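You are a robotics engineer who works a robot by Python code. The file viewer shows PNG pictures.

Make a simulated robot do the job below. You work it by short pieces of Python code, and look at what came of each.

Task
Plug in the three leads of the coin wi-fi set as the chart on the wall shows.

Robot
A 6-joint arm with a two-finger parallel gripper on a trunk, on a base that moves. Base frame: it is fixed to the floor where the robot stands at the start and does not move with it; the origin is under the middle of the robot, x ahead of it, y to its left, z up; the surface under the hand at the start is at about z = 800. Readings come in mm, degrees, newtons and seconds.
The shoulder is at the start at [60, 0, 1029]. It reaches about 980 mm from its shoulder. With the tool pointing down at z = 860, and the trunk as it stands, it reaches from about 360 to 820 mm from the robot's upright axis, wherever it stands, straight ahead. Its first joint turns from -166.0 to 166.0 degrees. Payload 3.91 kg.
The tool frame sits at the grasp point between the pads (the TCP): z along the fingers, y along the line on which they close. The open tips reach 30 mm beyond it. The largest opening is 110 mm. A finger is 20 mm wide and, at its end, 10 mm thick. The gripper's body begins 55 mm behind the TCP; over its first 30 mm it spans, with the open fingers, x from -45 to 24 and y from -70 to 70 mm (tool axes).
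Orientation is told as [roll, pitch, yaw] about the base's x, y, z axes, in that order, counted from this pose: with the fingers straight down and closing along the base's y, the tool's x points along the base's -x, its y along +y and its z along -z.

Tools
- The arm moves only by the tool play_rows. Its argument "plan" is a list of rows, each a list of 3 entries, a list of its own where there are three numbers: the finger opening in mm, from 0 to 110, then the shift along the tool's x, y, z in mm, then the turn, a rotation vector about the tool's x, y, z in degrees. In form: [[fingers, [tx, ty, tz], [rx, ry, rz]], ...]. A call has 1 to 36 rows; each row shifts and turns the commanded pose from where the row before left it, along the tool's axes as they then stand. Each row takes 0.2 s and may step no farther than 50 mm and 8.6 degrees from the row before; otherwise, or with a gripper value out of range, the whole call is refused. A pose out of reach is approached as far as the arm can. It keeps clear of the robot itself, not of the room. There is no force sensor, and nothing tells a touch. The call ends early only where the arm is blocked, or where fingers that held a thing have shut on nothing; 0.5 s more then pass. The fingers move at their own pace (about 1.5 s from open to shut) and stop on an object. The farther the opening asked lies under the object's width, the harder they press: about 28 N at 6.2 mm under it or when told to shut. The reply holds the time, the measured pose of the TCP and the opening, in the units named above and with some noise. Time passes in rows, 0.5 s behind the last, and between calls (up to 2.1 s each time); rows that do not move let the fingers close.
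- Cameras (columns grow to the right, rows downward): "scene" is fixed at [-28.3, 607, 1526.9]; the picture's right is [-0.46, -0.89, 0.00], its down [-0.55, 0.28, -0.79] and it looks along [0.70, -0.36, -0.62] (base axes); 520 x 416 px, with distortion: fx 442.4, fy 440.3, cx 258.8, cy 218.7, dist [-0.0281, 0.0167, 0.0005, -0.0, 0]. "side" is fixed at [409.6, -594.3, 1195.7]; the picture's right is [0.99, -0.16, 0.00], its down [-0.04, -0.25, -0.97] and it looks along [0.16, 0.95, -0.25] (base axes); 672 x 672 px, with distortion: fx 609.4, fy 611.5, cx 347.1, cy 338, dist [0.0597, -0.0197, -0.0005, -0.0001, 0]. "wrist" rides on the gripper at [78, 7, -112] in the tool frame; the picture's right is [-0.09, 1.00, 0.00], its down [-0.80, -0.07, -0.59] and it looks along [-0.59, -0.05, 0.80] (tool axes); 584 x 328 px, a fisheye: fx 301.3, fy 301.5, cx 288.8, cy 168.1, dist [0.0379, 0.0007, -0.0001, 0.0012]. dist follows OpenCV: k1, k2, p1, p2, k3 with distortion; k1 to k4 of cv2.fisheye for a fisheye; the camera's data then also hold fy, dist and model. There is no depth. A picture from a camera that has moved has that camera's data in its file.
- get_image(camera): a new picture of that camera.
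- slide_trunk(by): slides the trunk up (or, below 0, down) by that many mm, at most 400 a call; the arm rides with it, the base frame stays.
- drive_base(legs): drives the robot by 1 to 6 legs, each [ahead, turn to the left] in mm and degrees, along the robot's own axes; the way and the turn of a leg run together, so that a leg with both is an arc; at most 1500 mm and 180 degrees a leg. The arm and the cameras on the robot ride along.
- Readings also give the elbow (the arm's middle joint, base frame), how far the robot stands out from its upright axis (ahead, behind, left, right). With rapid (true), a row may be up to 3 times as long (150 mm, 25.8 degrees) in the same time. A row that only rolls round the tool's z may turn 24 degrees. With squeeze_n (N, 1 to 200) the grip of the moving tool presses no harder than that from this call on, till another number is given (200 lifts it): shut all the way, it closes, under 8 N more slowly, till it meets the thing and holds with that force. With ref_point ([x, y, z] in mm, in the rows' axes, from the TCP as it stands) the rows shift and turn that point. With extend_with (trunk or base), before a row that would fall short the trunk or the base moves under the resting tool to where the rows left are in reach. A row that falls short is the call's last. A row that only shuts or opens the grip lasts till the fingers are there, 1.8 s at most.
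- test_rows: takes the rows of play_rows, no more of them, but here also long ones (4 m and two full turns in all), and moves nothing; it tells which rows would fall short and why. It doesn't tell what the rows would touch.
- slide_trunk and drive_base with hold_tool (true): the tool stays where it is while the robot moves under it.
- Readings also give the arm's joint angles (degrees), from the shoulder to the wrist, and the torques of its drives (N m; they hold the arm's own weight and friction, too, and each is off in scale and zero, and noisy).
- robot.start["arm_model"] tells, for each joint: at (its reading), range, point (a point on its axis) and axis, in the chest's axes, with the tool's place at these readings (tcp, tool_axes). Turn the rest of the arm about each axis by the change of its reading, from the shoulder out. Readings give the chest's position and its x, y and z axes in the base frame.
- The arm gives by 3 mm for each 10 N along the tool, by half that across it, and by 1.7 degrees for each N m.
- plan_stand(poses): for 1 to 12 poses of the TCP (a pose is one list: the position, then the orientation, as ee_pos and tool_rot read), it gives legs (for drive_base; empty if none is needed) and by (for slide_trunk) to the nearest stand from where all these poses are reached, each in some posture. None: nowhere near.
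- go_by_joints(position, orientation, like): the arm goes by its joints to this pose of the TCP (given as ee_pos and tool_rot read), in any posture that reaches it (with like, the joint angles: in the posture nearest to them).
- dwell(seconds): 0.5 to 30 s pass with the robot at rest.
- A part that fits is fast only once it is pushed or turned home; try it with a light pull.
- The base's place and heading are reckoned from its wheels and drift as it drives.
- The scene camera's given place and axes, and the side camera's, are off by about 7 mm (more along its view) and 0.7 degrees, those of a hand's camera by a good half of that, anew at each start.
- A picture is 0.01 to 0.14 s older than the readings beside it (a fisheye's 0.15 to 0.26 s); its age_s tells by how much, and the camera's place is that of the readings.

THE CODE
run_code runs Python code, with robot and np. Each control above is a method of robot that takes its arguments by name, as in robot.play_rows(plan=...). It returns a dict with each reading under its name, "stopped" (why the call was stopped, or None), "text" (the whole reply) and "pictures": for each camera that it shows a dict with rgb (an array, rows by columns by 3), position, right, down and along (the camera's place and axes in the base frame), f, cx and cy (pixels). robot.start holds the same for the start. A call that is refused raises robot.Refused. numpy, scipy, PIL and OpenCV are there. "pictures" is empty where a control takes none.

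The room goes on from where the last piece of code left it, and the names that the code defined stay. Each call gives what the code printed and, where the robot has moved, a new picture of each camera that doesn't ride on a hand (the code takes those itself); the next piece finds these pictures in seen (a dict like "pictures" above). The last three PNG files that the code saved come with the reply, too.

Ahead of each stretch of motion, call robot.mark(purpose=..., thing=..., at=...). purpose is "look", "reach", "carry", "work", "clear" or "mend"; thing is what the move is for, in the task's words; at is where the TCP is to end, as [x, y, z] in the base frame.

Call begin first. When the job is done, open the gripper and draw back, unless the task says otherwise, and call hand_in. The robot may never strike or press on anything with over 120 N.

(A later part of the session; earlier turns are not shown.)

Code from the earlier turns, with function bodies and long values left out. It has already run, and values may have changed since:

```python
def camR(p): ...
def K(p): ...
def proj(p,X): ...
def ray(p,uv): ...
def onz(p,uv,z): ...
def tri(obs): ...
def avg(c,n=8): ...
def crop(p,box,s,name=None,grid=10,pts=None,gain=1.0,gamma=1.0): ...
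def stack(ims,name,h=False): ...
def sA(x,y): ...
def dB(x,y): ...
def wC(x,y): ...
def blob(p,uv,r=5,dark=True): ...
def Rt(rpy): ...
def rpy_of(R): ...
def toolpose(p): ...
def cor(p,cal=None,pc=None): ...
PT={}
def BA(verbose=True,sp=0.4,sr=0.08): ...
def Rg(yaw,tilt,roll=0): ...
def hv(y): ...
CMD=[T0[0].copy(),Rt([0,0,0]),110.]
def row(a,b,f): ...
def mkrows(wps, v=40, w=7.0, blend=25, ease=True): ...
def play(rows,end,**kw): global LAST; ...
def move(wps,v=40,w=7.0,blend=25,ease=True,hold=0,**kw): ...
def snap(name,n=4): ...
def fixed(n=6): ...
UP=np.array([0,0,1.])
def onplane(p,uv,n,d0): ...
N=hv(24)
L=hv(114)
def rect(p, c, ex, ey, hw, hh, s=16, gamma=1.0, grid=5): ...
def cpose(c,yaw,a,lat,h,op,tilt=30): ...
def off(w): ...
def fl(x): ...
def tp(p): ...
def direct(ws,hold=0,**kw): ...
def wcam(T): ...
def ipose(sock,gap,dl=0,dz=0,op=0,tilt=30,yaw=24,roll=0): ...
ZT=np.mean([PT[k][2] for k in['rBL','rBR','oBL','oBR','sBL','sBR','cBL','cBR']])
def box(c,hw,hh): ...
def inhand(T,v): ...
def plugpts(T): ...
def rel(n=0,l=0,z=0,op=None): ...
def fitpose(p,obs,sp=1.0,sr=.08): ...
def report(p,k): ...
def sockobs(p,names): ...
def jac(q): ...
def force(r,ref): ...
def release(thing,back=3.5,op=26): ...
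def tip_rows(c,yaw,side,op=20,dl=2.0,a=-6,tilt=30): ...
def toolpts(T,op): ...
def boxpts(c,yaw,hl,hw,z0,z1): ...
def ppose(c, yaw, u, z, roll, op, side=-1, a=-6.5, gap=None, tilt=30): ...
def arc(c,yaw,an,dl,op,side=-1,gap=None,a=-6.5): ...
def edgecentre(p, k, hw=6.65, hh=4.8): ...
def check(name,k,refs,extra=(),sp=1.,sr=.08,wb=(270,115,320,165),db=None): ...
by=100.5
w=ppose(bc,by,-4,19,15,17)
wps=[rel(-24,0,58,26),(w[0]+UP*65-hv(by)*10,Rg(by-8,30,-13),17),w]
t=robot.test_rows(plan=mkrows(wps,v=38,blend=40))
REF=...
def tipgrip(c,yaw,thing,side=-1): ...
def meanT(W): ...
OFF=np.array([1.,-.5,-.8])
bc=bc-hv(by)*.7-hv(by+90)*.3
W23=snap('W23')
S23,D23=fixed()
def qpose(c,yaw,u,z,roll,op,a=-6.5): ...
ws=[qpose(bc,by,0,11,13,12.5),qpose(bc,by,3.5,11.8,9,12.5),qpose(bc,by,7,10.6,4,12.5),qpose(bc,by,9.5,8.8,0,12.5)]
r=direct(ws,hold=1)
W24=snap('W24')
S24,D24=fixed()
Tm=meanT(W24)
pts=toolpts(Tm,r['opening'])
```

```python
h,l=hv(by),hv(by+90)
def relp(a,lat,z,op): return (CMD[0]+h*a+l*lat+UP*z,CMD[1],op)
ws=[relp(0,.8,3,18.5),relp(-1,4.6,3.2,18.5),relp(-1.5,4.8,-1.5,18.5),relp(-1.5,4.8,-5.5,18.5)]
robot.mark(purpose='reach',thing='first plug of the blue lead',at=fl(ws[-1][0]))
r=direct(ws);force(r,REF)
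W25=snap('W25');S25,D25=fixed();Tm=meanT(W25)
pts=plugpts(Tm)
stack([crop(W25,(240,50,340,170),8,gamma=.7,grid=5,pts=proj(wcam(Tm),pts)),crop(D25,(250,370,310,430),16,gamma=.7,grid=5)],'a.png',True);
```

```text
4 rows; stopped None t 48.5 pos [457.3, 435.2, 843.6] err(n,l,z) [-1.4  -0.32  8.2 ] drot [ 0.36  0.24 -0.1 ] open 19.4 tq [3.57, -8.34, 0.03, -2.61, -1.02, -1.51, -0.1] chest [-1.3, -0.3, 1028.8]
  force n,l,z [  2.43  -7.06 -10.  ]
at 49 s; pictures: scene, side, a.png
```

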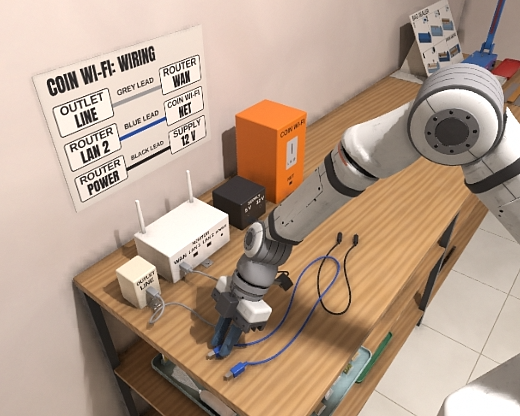

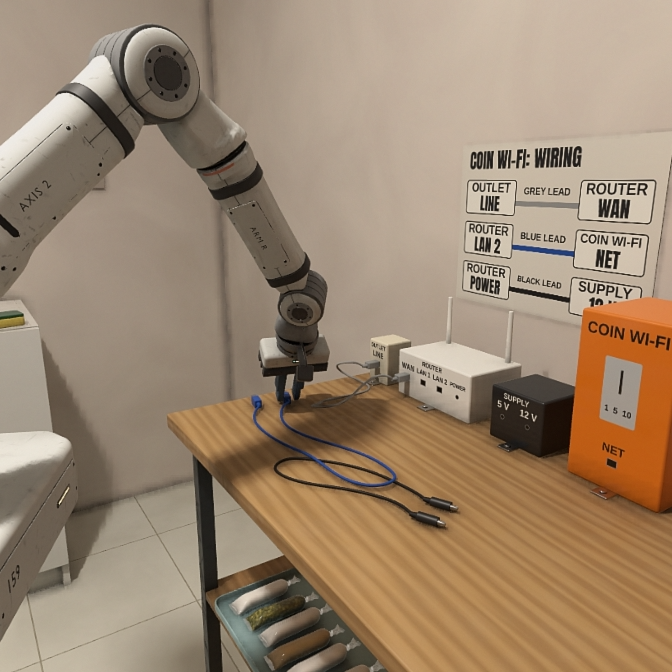

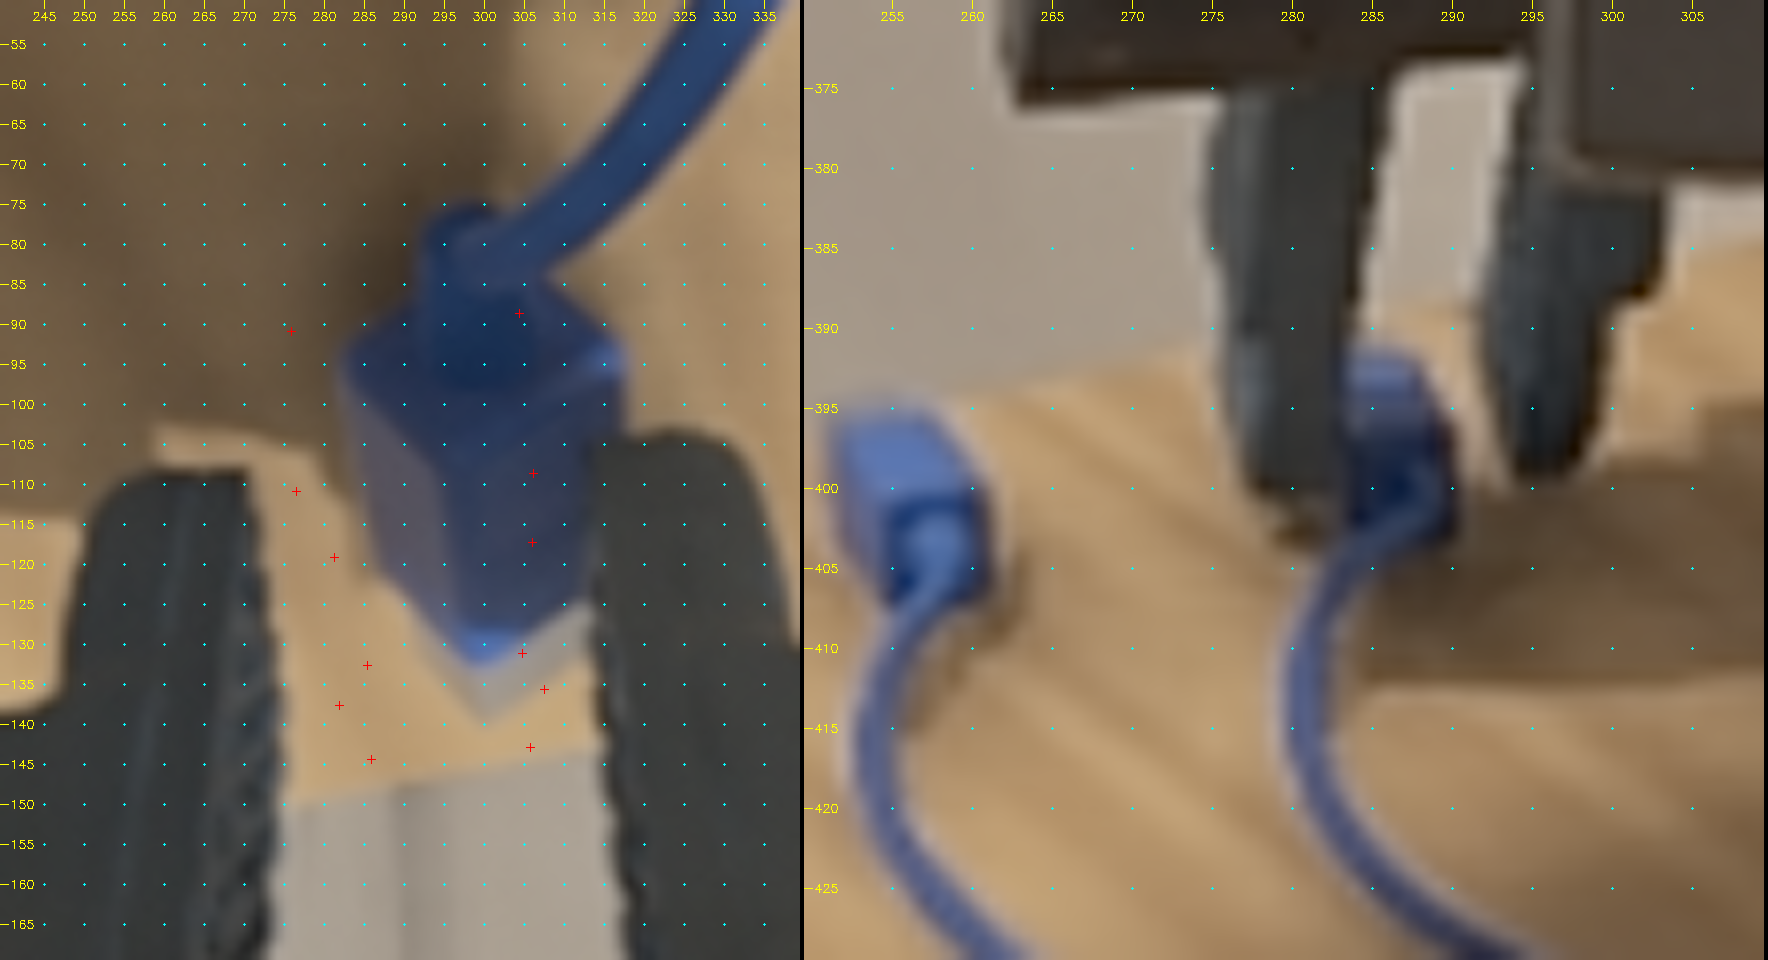

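```python
W26=snap('W26');S26,D26=fixed();Tm=(toolpose(W26)[0],CMD[1]);print(Tm[0]-CMD[0])
pts=toolpts(Tm,19.4)
stack([crop(W26,(240,50,340,170),8,gamma=.7,grid=5,pts=proj(wcam(Tm),pts)),crop(D26,(250,370,310,430),16,gamma=.7,grid=5,pts=proj(cor(D26),pts))],'a.png',True);
```

```text
[ 1.3  -0.45 -2.88]
at 49 s; pictures: a.png
```

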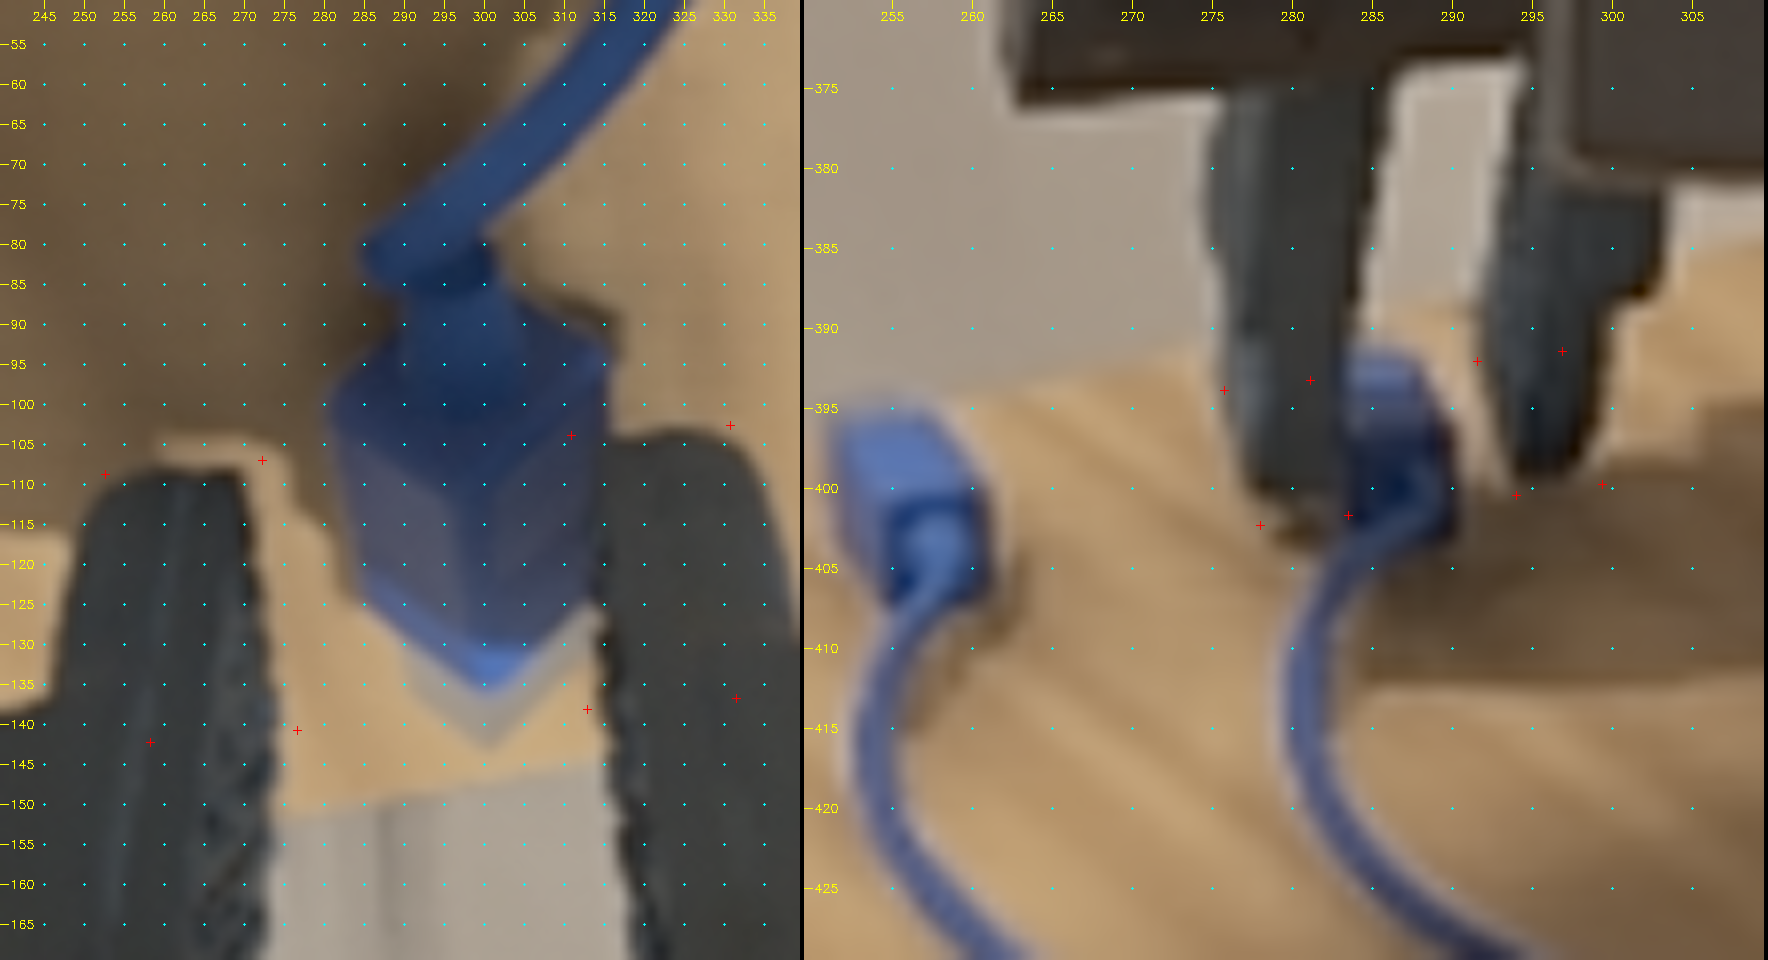

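```python
ws=[relp(0,-2,2,18.5),relp(0,-5,3.2,18.5)]
robot.mark(purpose='work',thing='first plug of the blue lead: tip it onto its flat side and grip it',at=fl(ws[-1][0]))
r=direct(ws,hold=1);force(r,REF)
W27=snap('W27');S27,D27=fixed();Tm=meanT(W27);print(Tm[0]-CMD[0])
pts=toolpts(Tm,r['opening'])
stack([crop(W27,(240,50,340,170),8,gamma=.7,grid=5,pts=proj(wcam(Tm),pts)),crop(D27,(250,370,310,430),16,gamma=.7,grid=5,pts=proj(cor(D27),pts))],'a.png',True);
```

```text
3 rows; stopped None t 49.7 pos [463.0, 437.3, 837.9] err(n,l,z) [-0.2   0.44 -0.7 ] drot [ 0.11 -0.07 -0.05] open 18.6 tq [-0.44, -15.28, -0.14, -5.68, 0.41, 0.17, 0.02] chest [1.1, 0.9, 1028.7]
  force n,l,z [0.86 0.31 1.21]
[-0.14  0.19 -1.04]
at 50 s; pictures: scene, side, a.png
```

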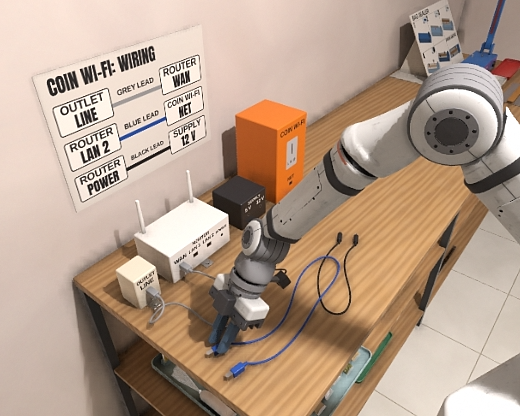

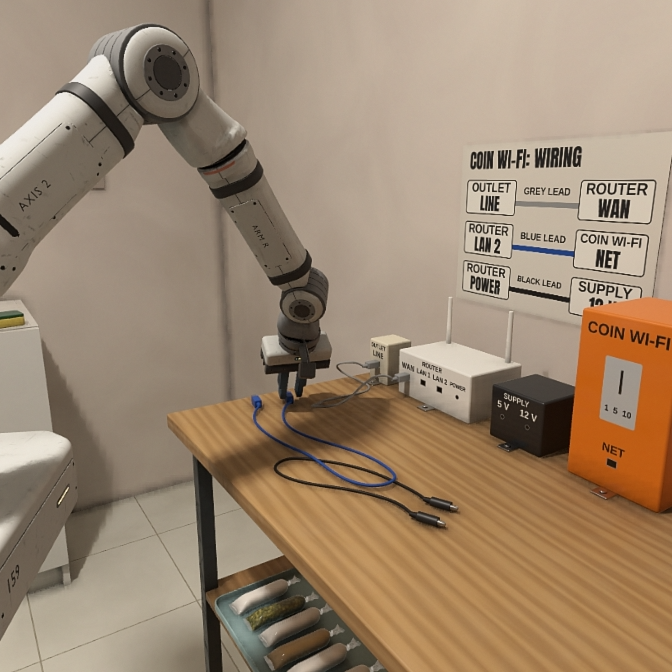

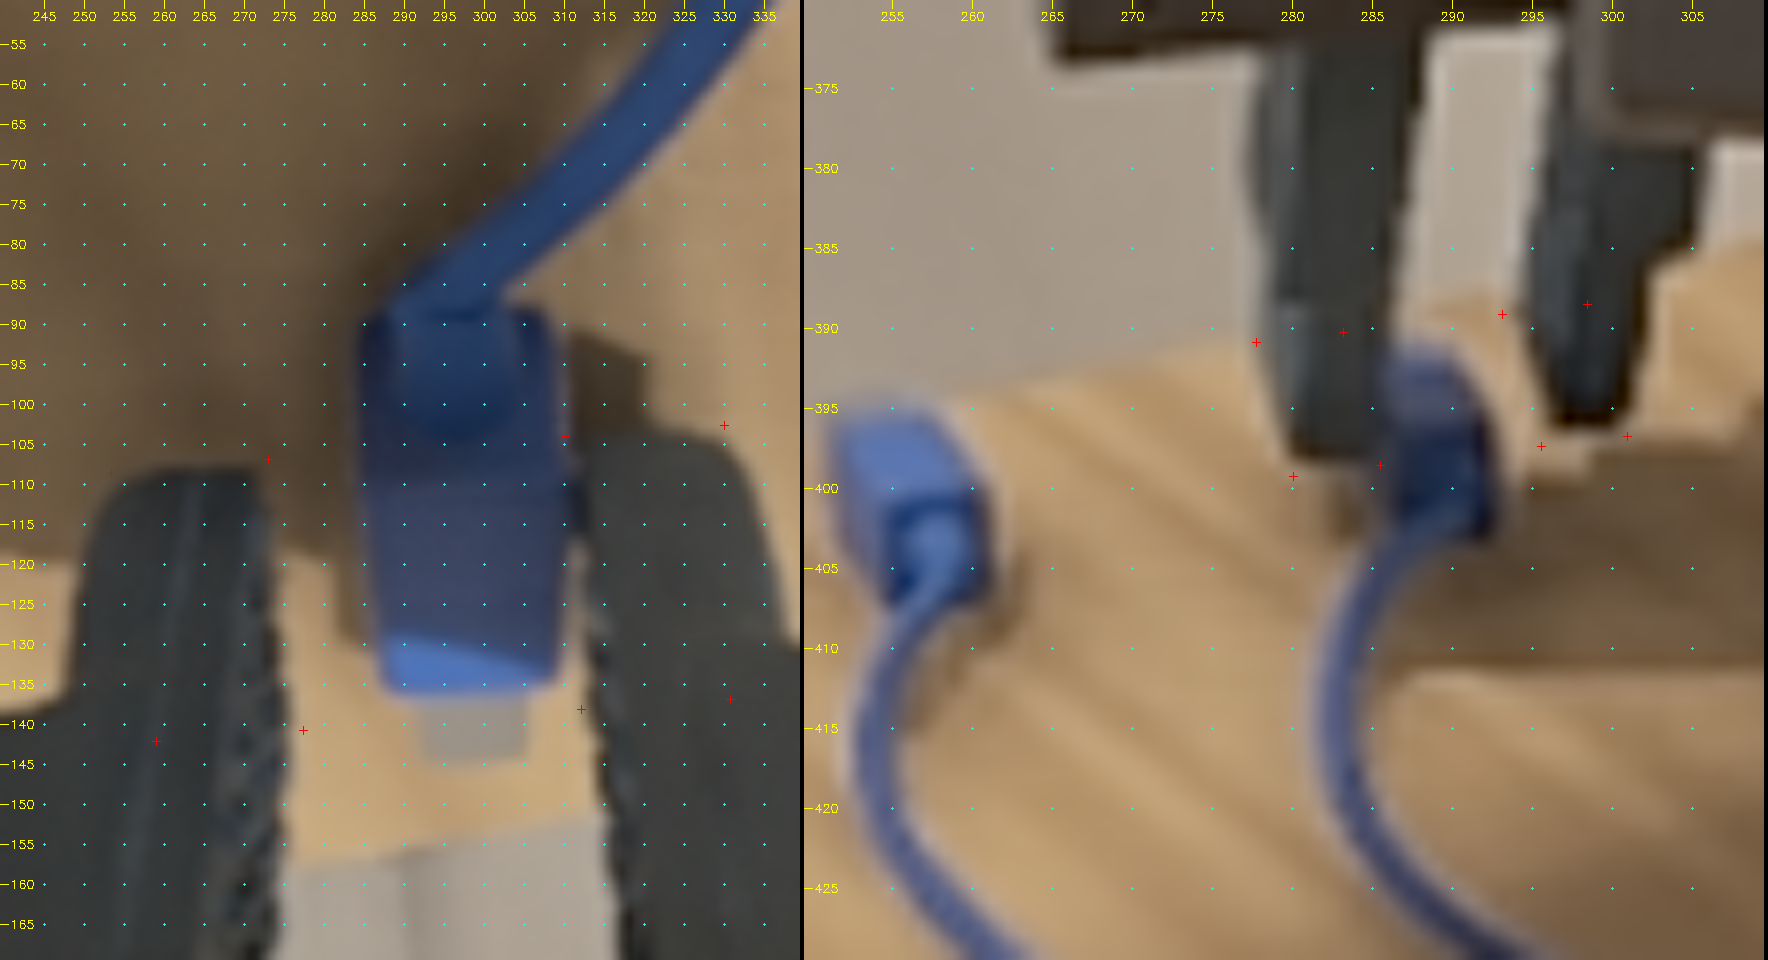

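```python
OFF=Tm[0]-CMD[0];bc=Tm[0]+h*12.3+l*2.2
def arc2(c,yaw,an,dl,op=17,gap=None): return ppose(c,yaw,14.1*np.sin(np.radians(an)),14.1*np.cos(np.radians(an))-1-dl,20,op,-1,-6.5,gap)
robot.mark(purpose='mend',thing='first plug of the blue lead: tip it onto its flat side and grip it',at=fl(arc2(bc,by,34,3)[0]))
r=direct([ppose(bc,by,4.5,11,3,18.5),ppose(bc,by,2.5,16,10,18.5),ppose(bc,by,-2,17.5,17,17),ppose(bc,by,-3.6,16,20,17)],hold=1);REF=r
W28=snap('W28');S28,D28=fixed();Tm=meanT(W28);print(Tm[0]-CMD[0],OFF)
pts=toolpts(Tm,r['opening'])+boxpts(bc,by,13,6,ZT-1,ZT+12.5)
stack([crop(W28,(240,50,340,170),8,gamma=.7,grid=5,pts=proj(wcam(Tm),pts)),crop(D28,(250,370,310,430),16,gamma=.7,grid=5,pts=proj(cor(D28),pts))],'a.png',True);
```

```text
5 rows; stopped None t 51.0 pos [444.7, 431.5, 843.7] err(n,l,z) [-1.27 -1.18  0.14] drot [-0.21 -0.09 -0.17] open 18.6 tq [-1.27, -14.27, -0.08, -4.84, 0.17, 0.36, -0.01] chest [1.0, 0.9, 1028.7]
[ 0.21 -1.44 -1.31] [-0.14  0.19 -1.04]
at 51 s; pictures: scene, side, a.png
```

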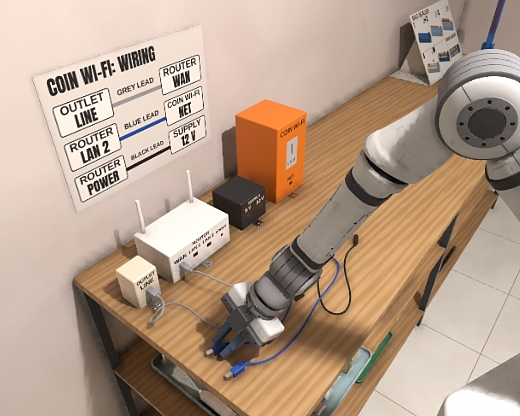

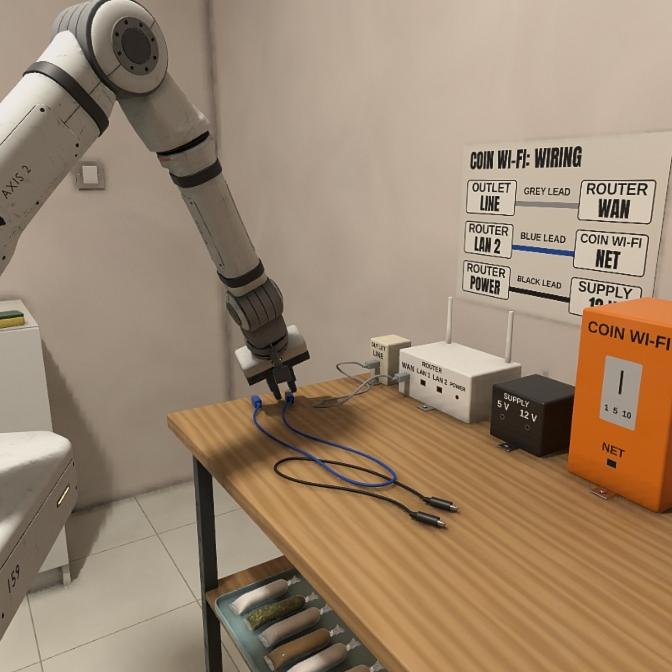

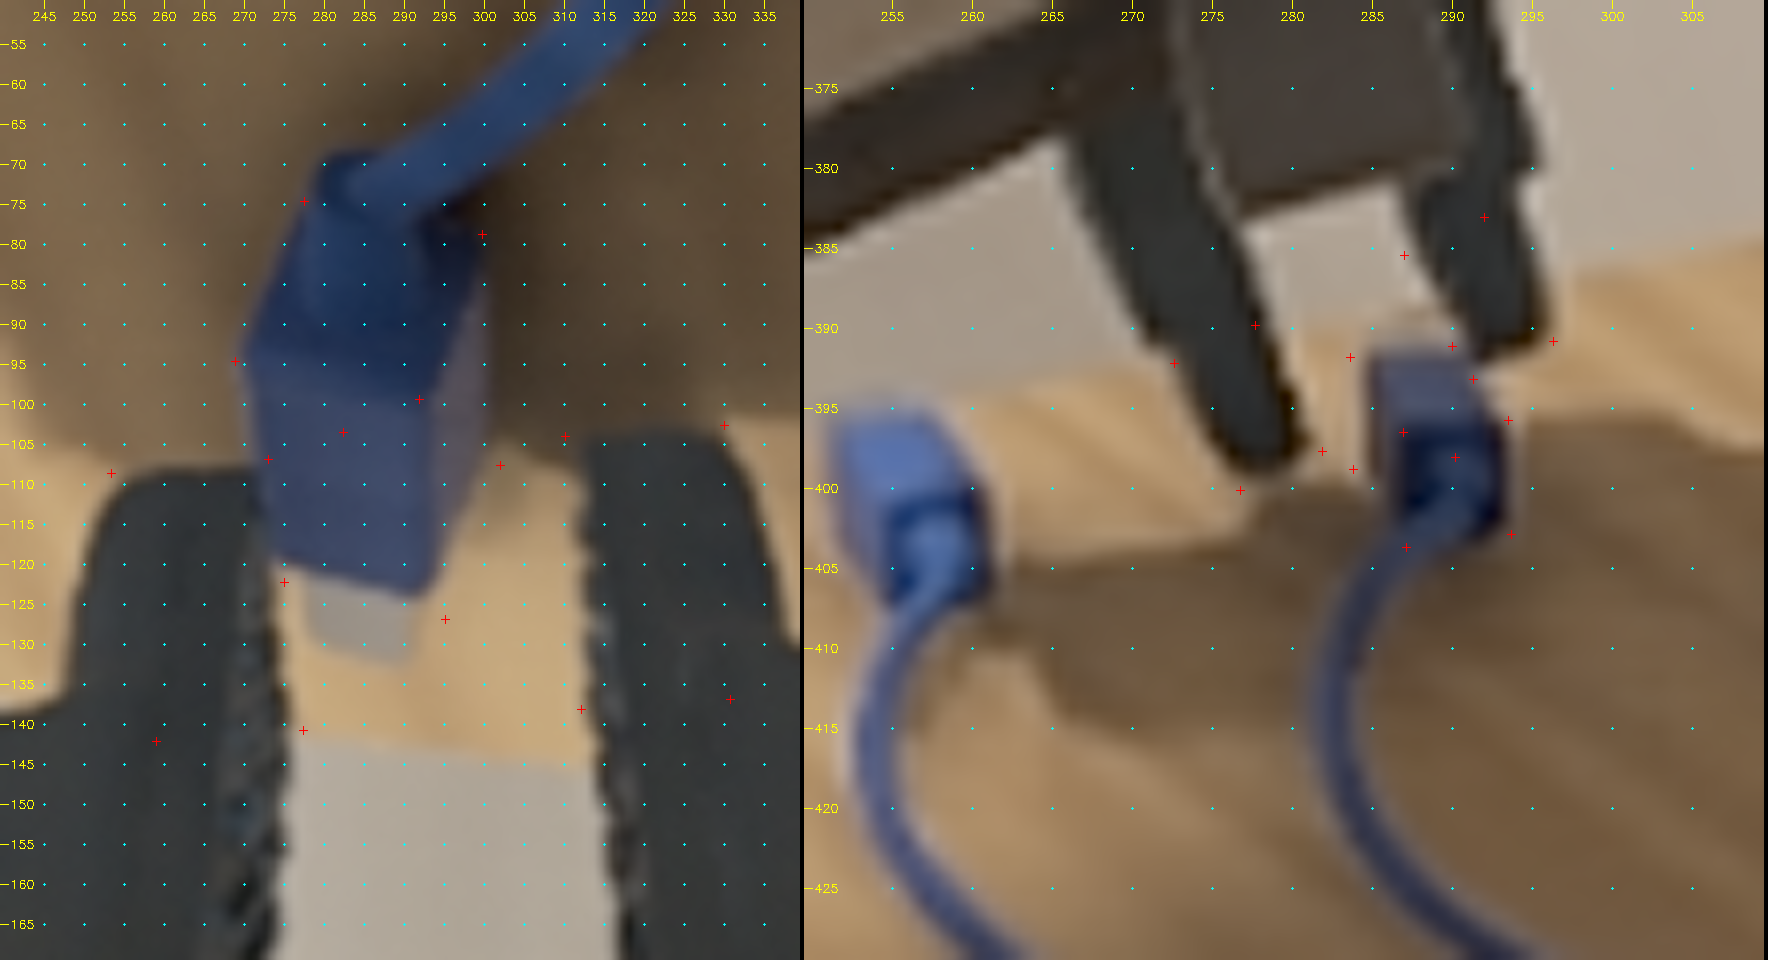

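```python
OFF=np.array([.1,-.8,-1.0]);bc=bc-h*.5
G=18.6
r=direct([arc2(bc,by,-14.8,0,18.5,G),arc2(bc,by,-14.8,2.8,18.5,G)]+[arc2(bc,by,an,3,18.5,G) for an in(-8,3,14,25,35)],hold=1);force(r,REF)
W29=snap('W29');S29,D29=fixed();Tm=meanT(W29);print(Tm[0]-CMD[0],OFF)
pts=toolpts(Tm,r['opening'])
stack([crop(W29,(240,50,340,170),8,gamma=.6,grid=5,pts=proj(wcam(Tm),pts)),crop(D29,(250,370,310,430),16,gamma=.6,grid=5,pts=proj(cor(D29),pts))],'a.png',True);
```

```text
8 rows; stopped None t 52.8 pos [456.1, 435.9, 835.5] err(n,l,z) [0.23 0.24 0.69] drot [-0.18  0.12 -0.08] open 18.7 tq [-0.1, -13.8, 0.04, -5.22, 0.15, 0.31, 0.05] chest [0.9, 0.8, 1028.6]
  force n,l,z [ 1.14 -0.19 -0.52]
[ 0.99  0.08 -0.08] [ 0.1 -0.8 -1. ]
at 53 s; pictures: scene, side, a.png
```

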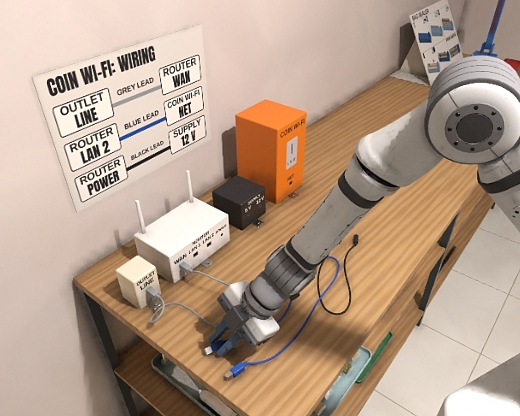

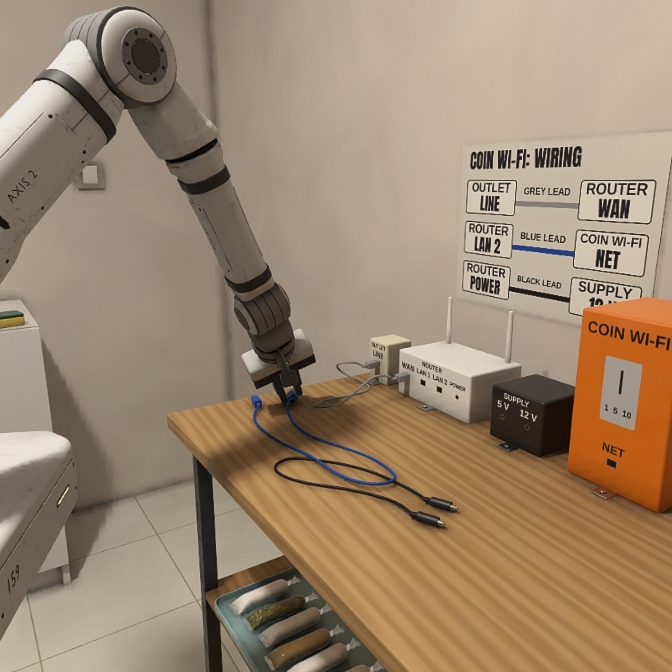

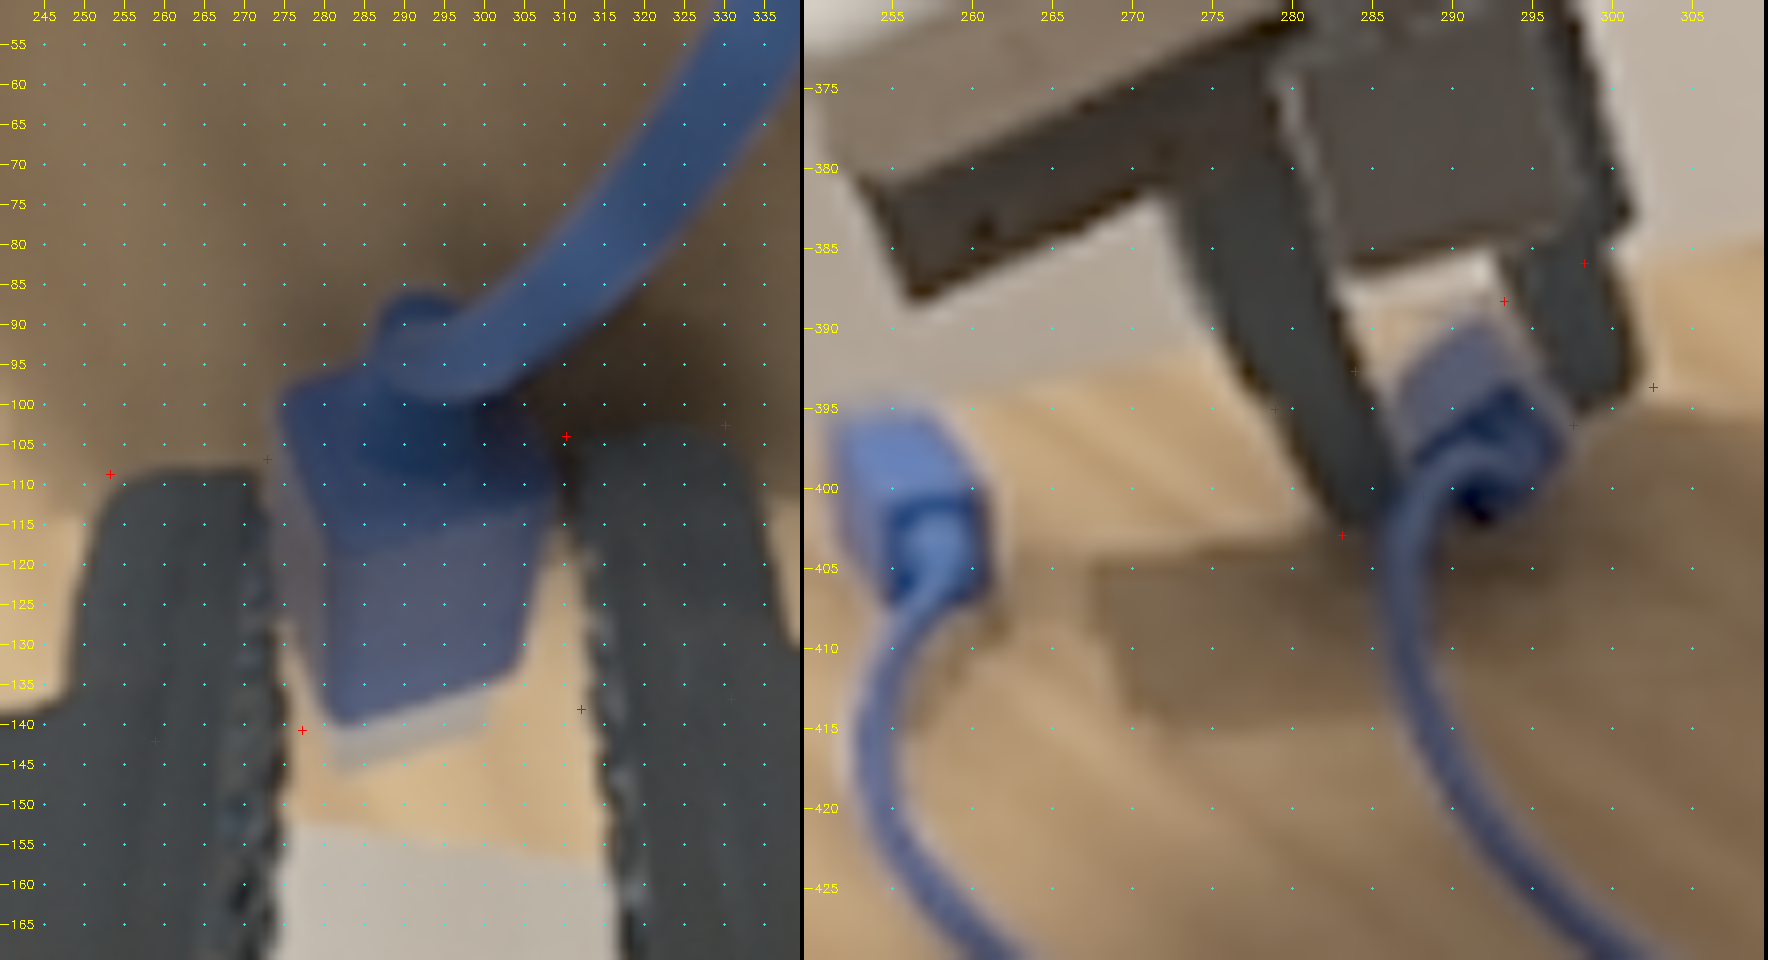

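```python
W30=snap('W30');df=np.abs(W30['fl'][90:150,270:312]-W29['fl'][90:150,270:312]).mean();print(df)
if df<6:
    r=direct([(CMD[0]+UP*.5,CMD[1],0)],hold=3);force(r,REF)
W31=snap('W31');S31,D31=fixed();Tm=meanT(W31)
stack([crop(W30,(260,70,330,160),7,gamma=.6,grid=5),crop(W31,(260,70,330,160),9,gamma=.6,grid=5,pts=proj(wcam(Tm),plugpts(Tm))),crop(S31,(195,330,240,375),16,gamma=.9,grid=5,pts=proj(cor(S31),plugpts(Tm)))],'a.png',True);
```

```text
0.48458994708994707
4 rows; stopped None t 54.2 pos [456.2, 436.0, 836.0] err(n,l,z) [0.36 0.29 0.69] drot [-0.21  0.2  -0.13] open 13.8 tq [-0.43, -14.37, 0.11, -5.15, 0.21, 0.36, 0.0] chest [1.0, 0.9, 1028.7]
  force n,l,z [ 0.52 -0.36  0.44]
at 54 s; pictures: scene, side, a.png
```

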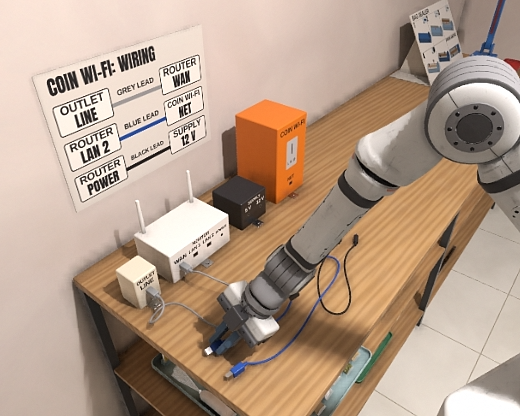

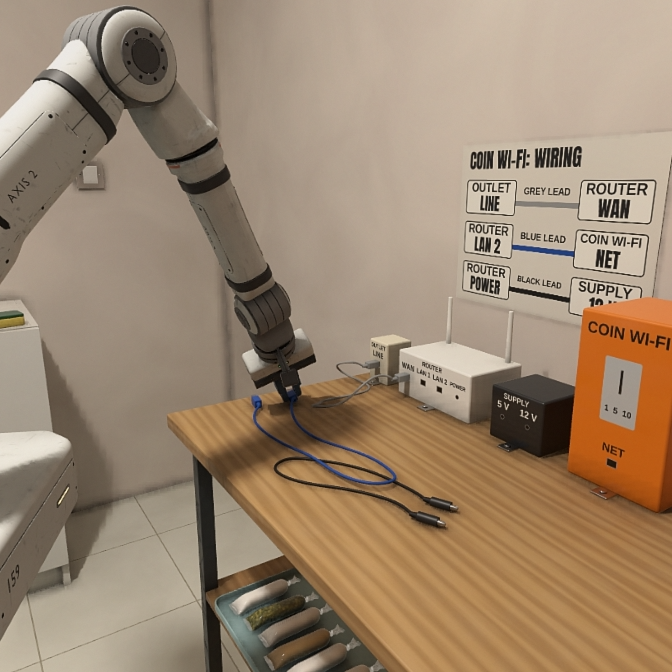

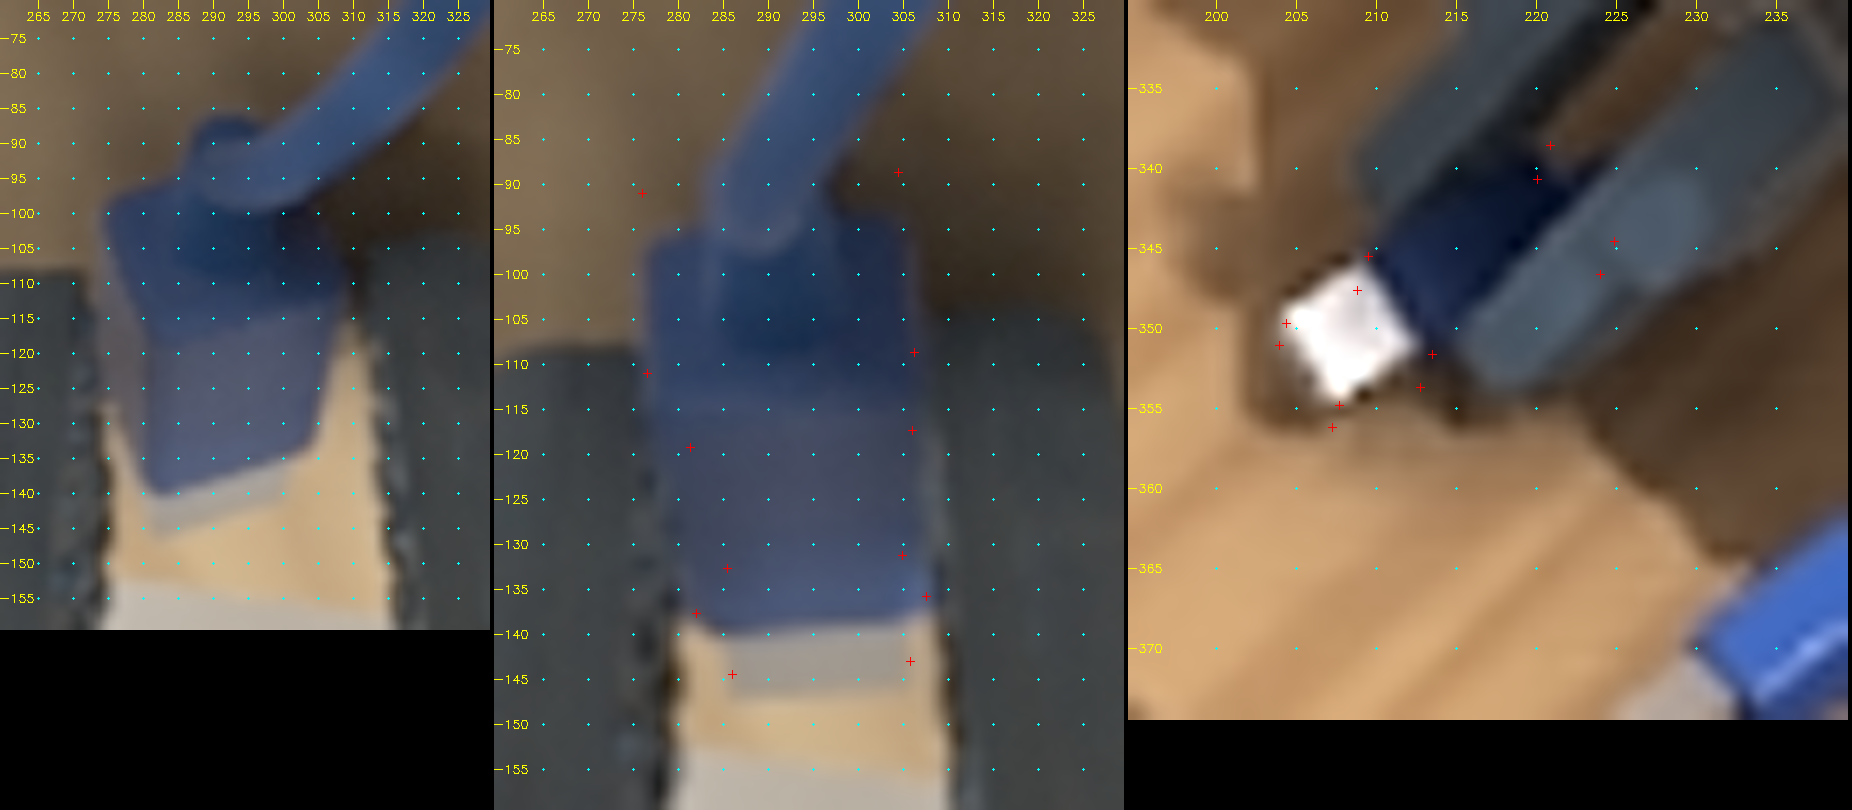

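```python
NOSE=np.array([38.3,0,-28.2])
def nl(n,l,z): return N*(799.5+n)+L*l+UP*(ZT+z)
w=ipose('NET',22)
p0=CMD[0].copy()
wps=[(p0+UP*70-L*25,Rg(by-14,30,-10),0),(nl(-175,10,112),Rg(48,30),0),(nl(-105,-235,88),Rg(27,30),0),w]
t=robot.test_rows(plan=mkrows(wps,v=34,blend=60));print(t['text'])
if 'every row' in t['text']:
    robot.mark(purpose='carry',thing='first plug of the blue lead, to the coin wi-fi NET socket',at=fl(ipose('NET',-12)[0]))
    r=move(wps,v=34,blend=60,hold=2)
    v=check('W32','NET',['NET'],wb=(265,80,325,175),db=(555,440,625,490))
    crop(W32,(0,0,584,328),3,'b.png',grid=20);
```

```text
every row is in reach
22 rows; stopped None t 58.7 pos [793.1, 37.5, 865.8] err(n,l,z) [-0.26 -1.58 -0.69] drot [0. 0. 0.] open 13.8 tq [-1.4, -18.11, -0.2, -7.24, 0.4, -0.42, 0.0] chest [1.0, 0.8, 1028.7]
NET size 12.554451131716942 8.478095890930044
pose fit [ 0.37 -1.58 -0.58 -0.01  0.   -0.01] res px [-0.04 -0.01]
nose-sock n,l,z [-22.17  -1.25  -1.61]
at 59 s; pictures: scene, side, a.png, b.png
```

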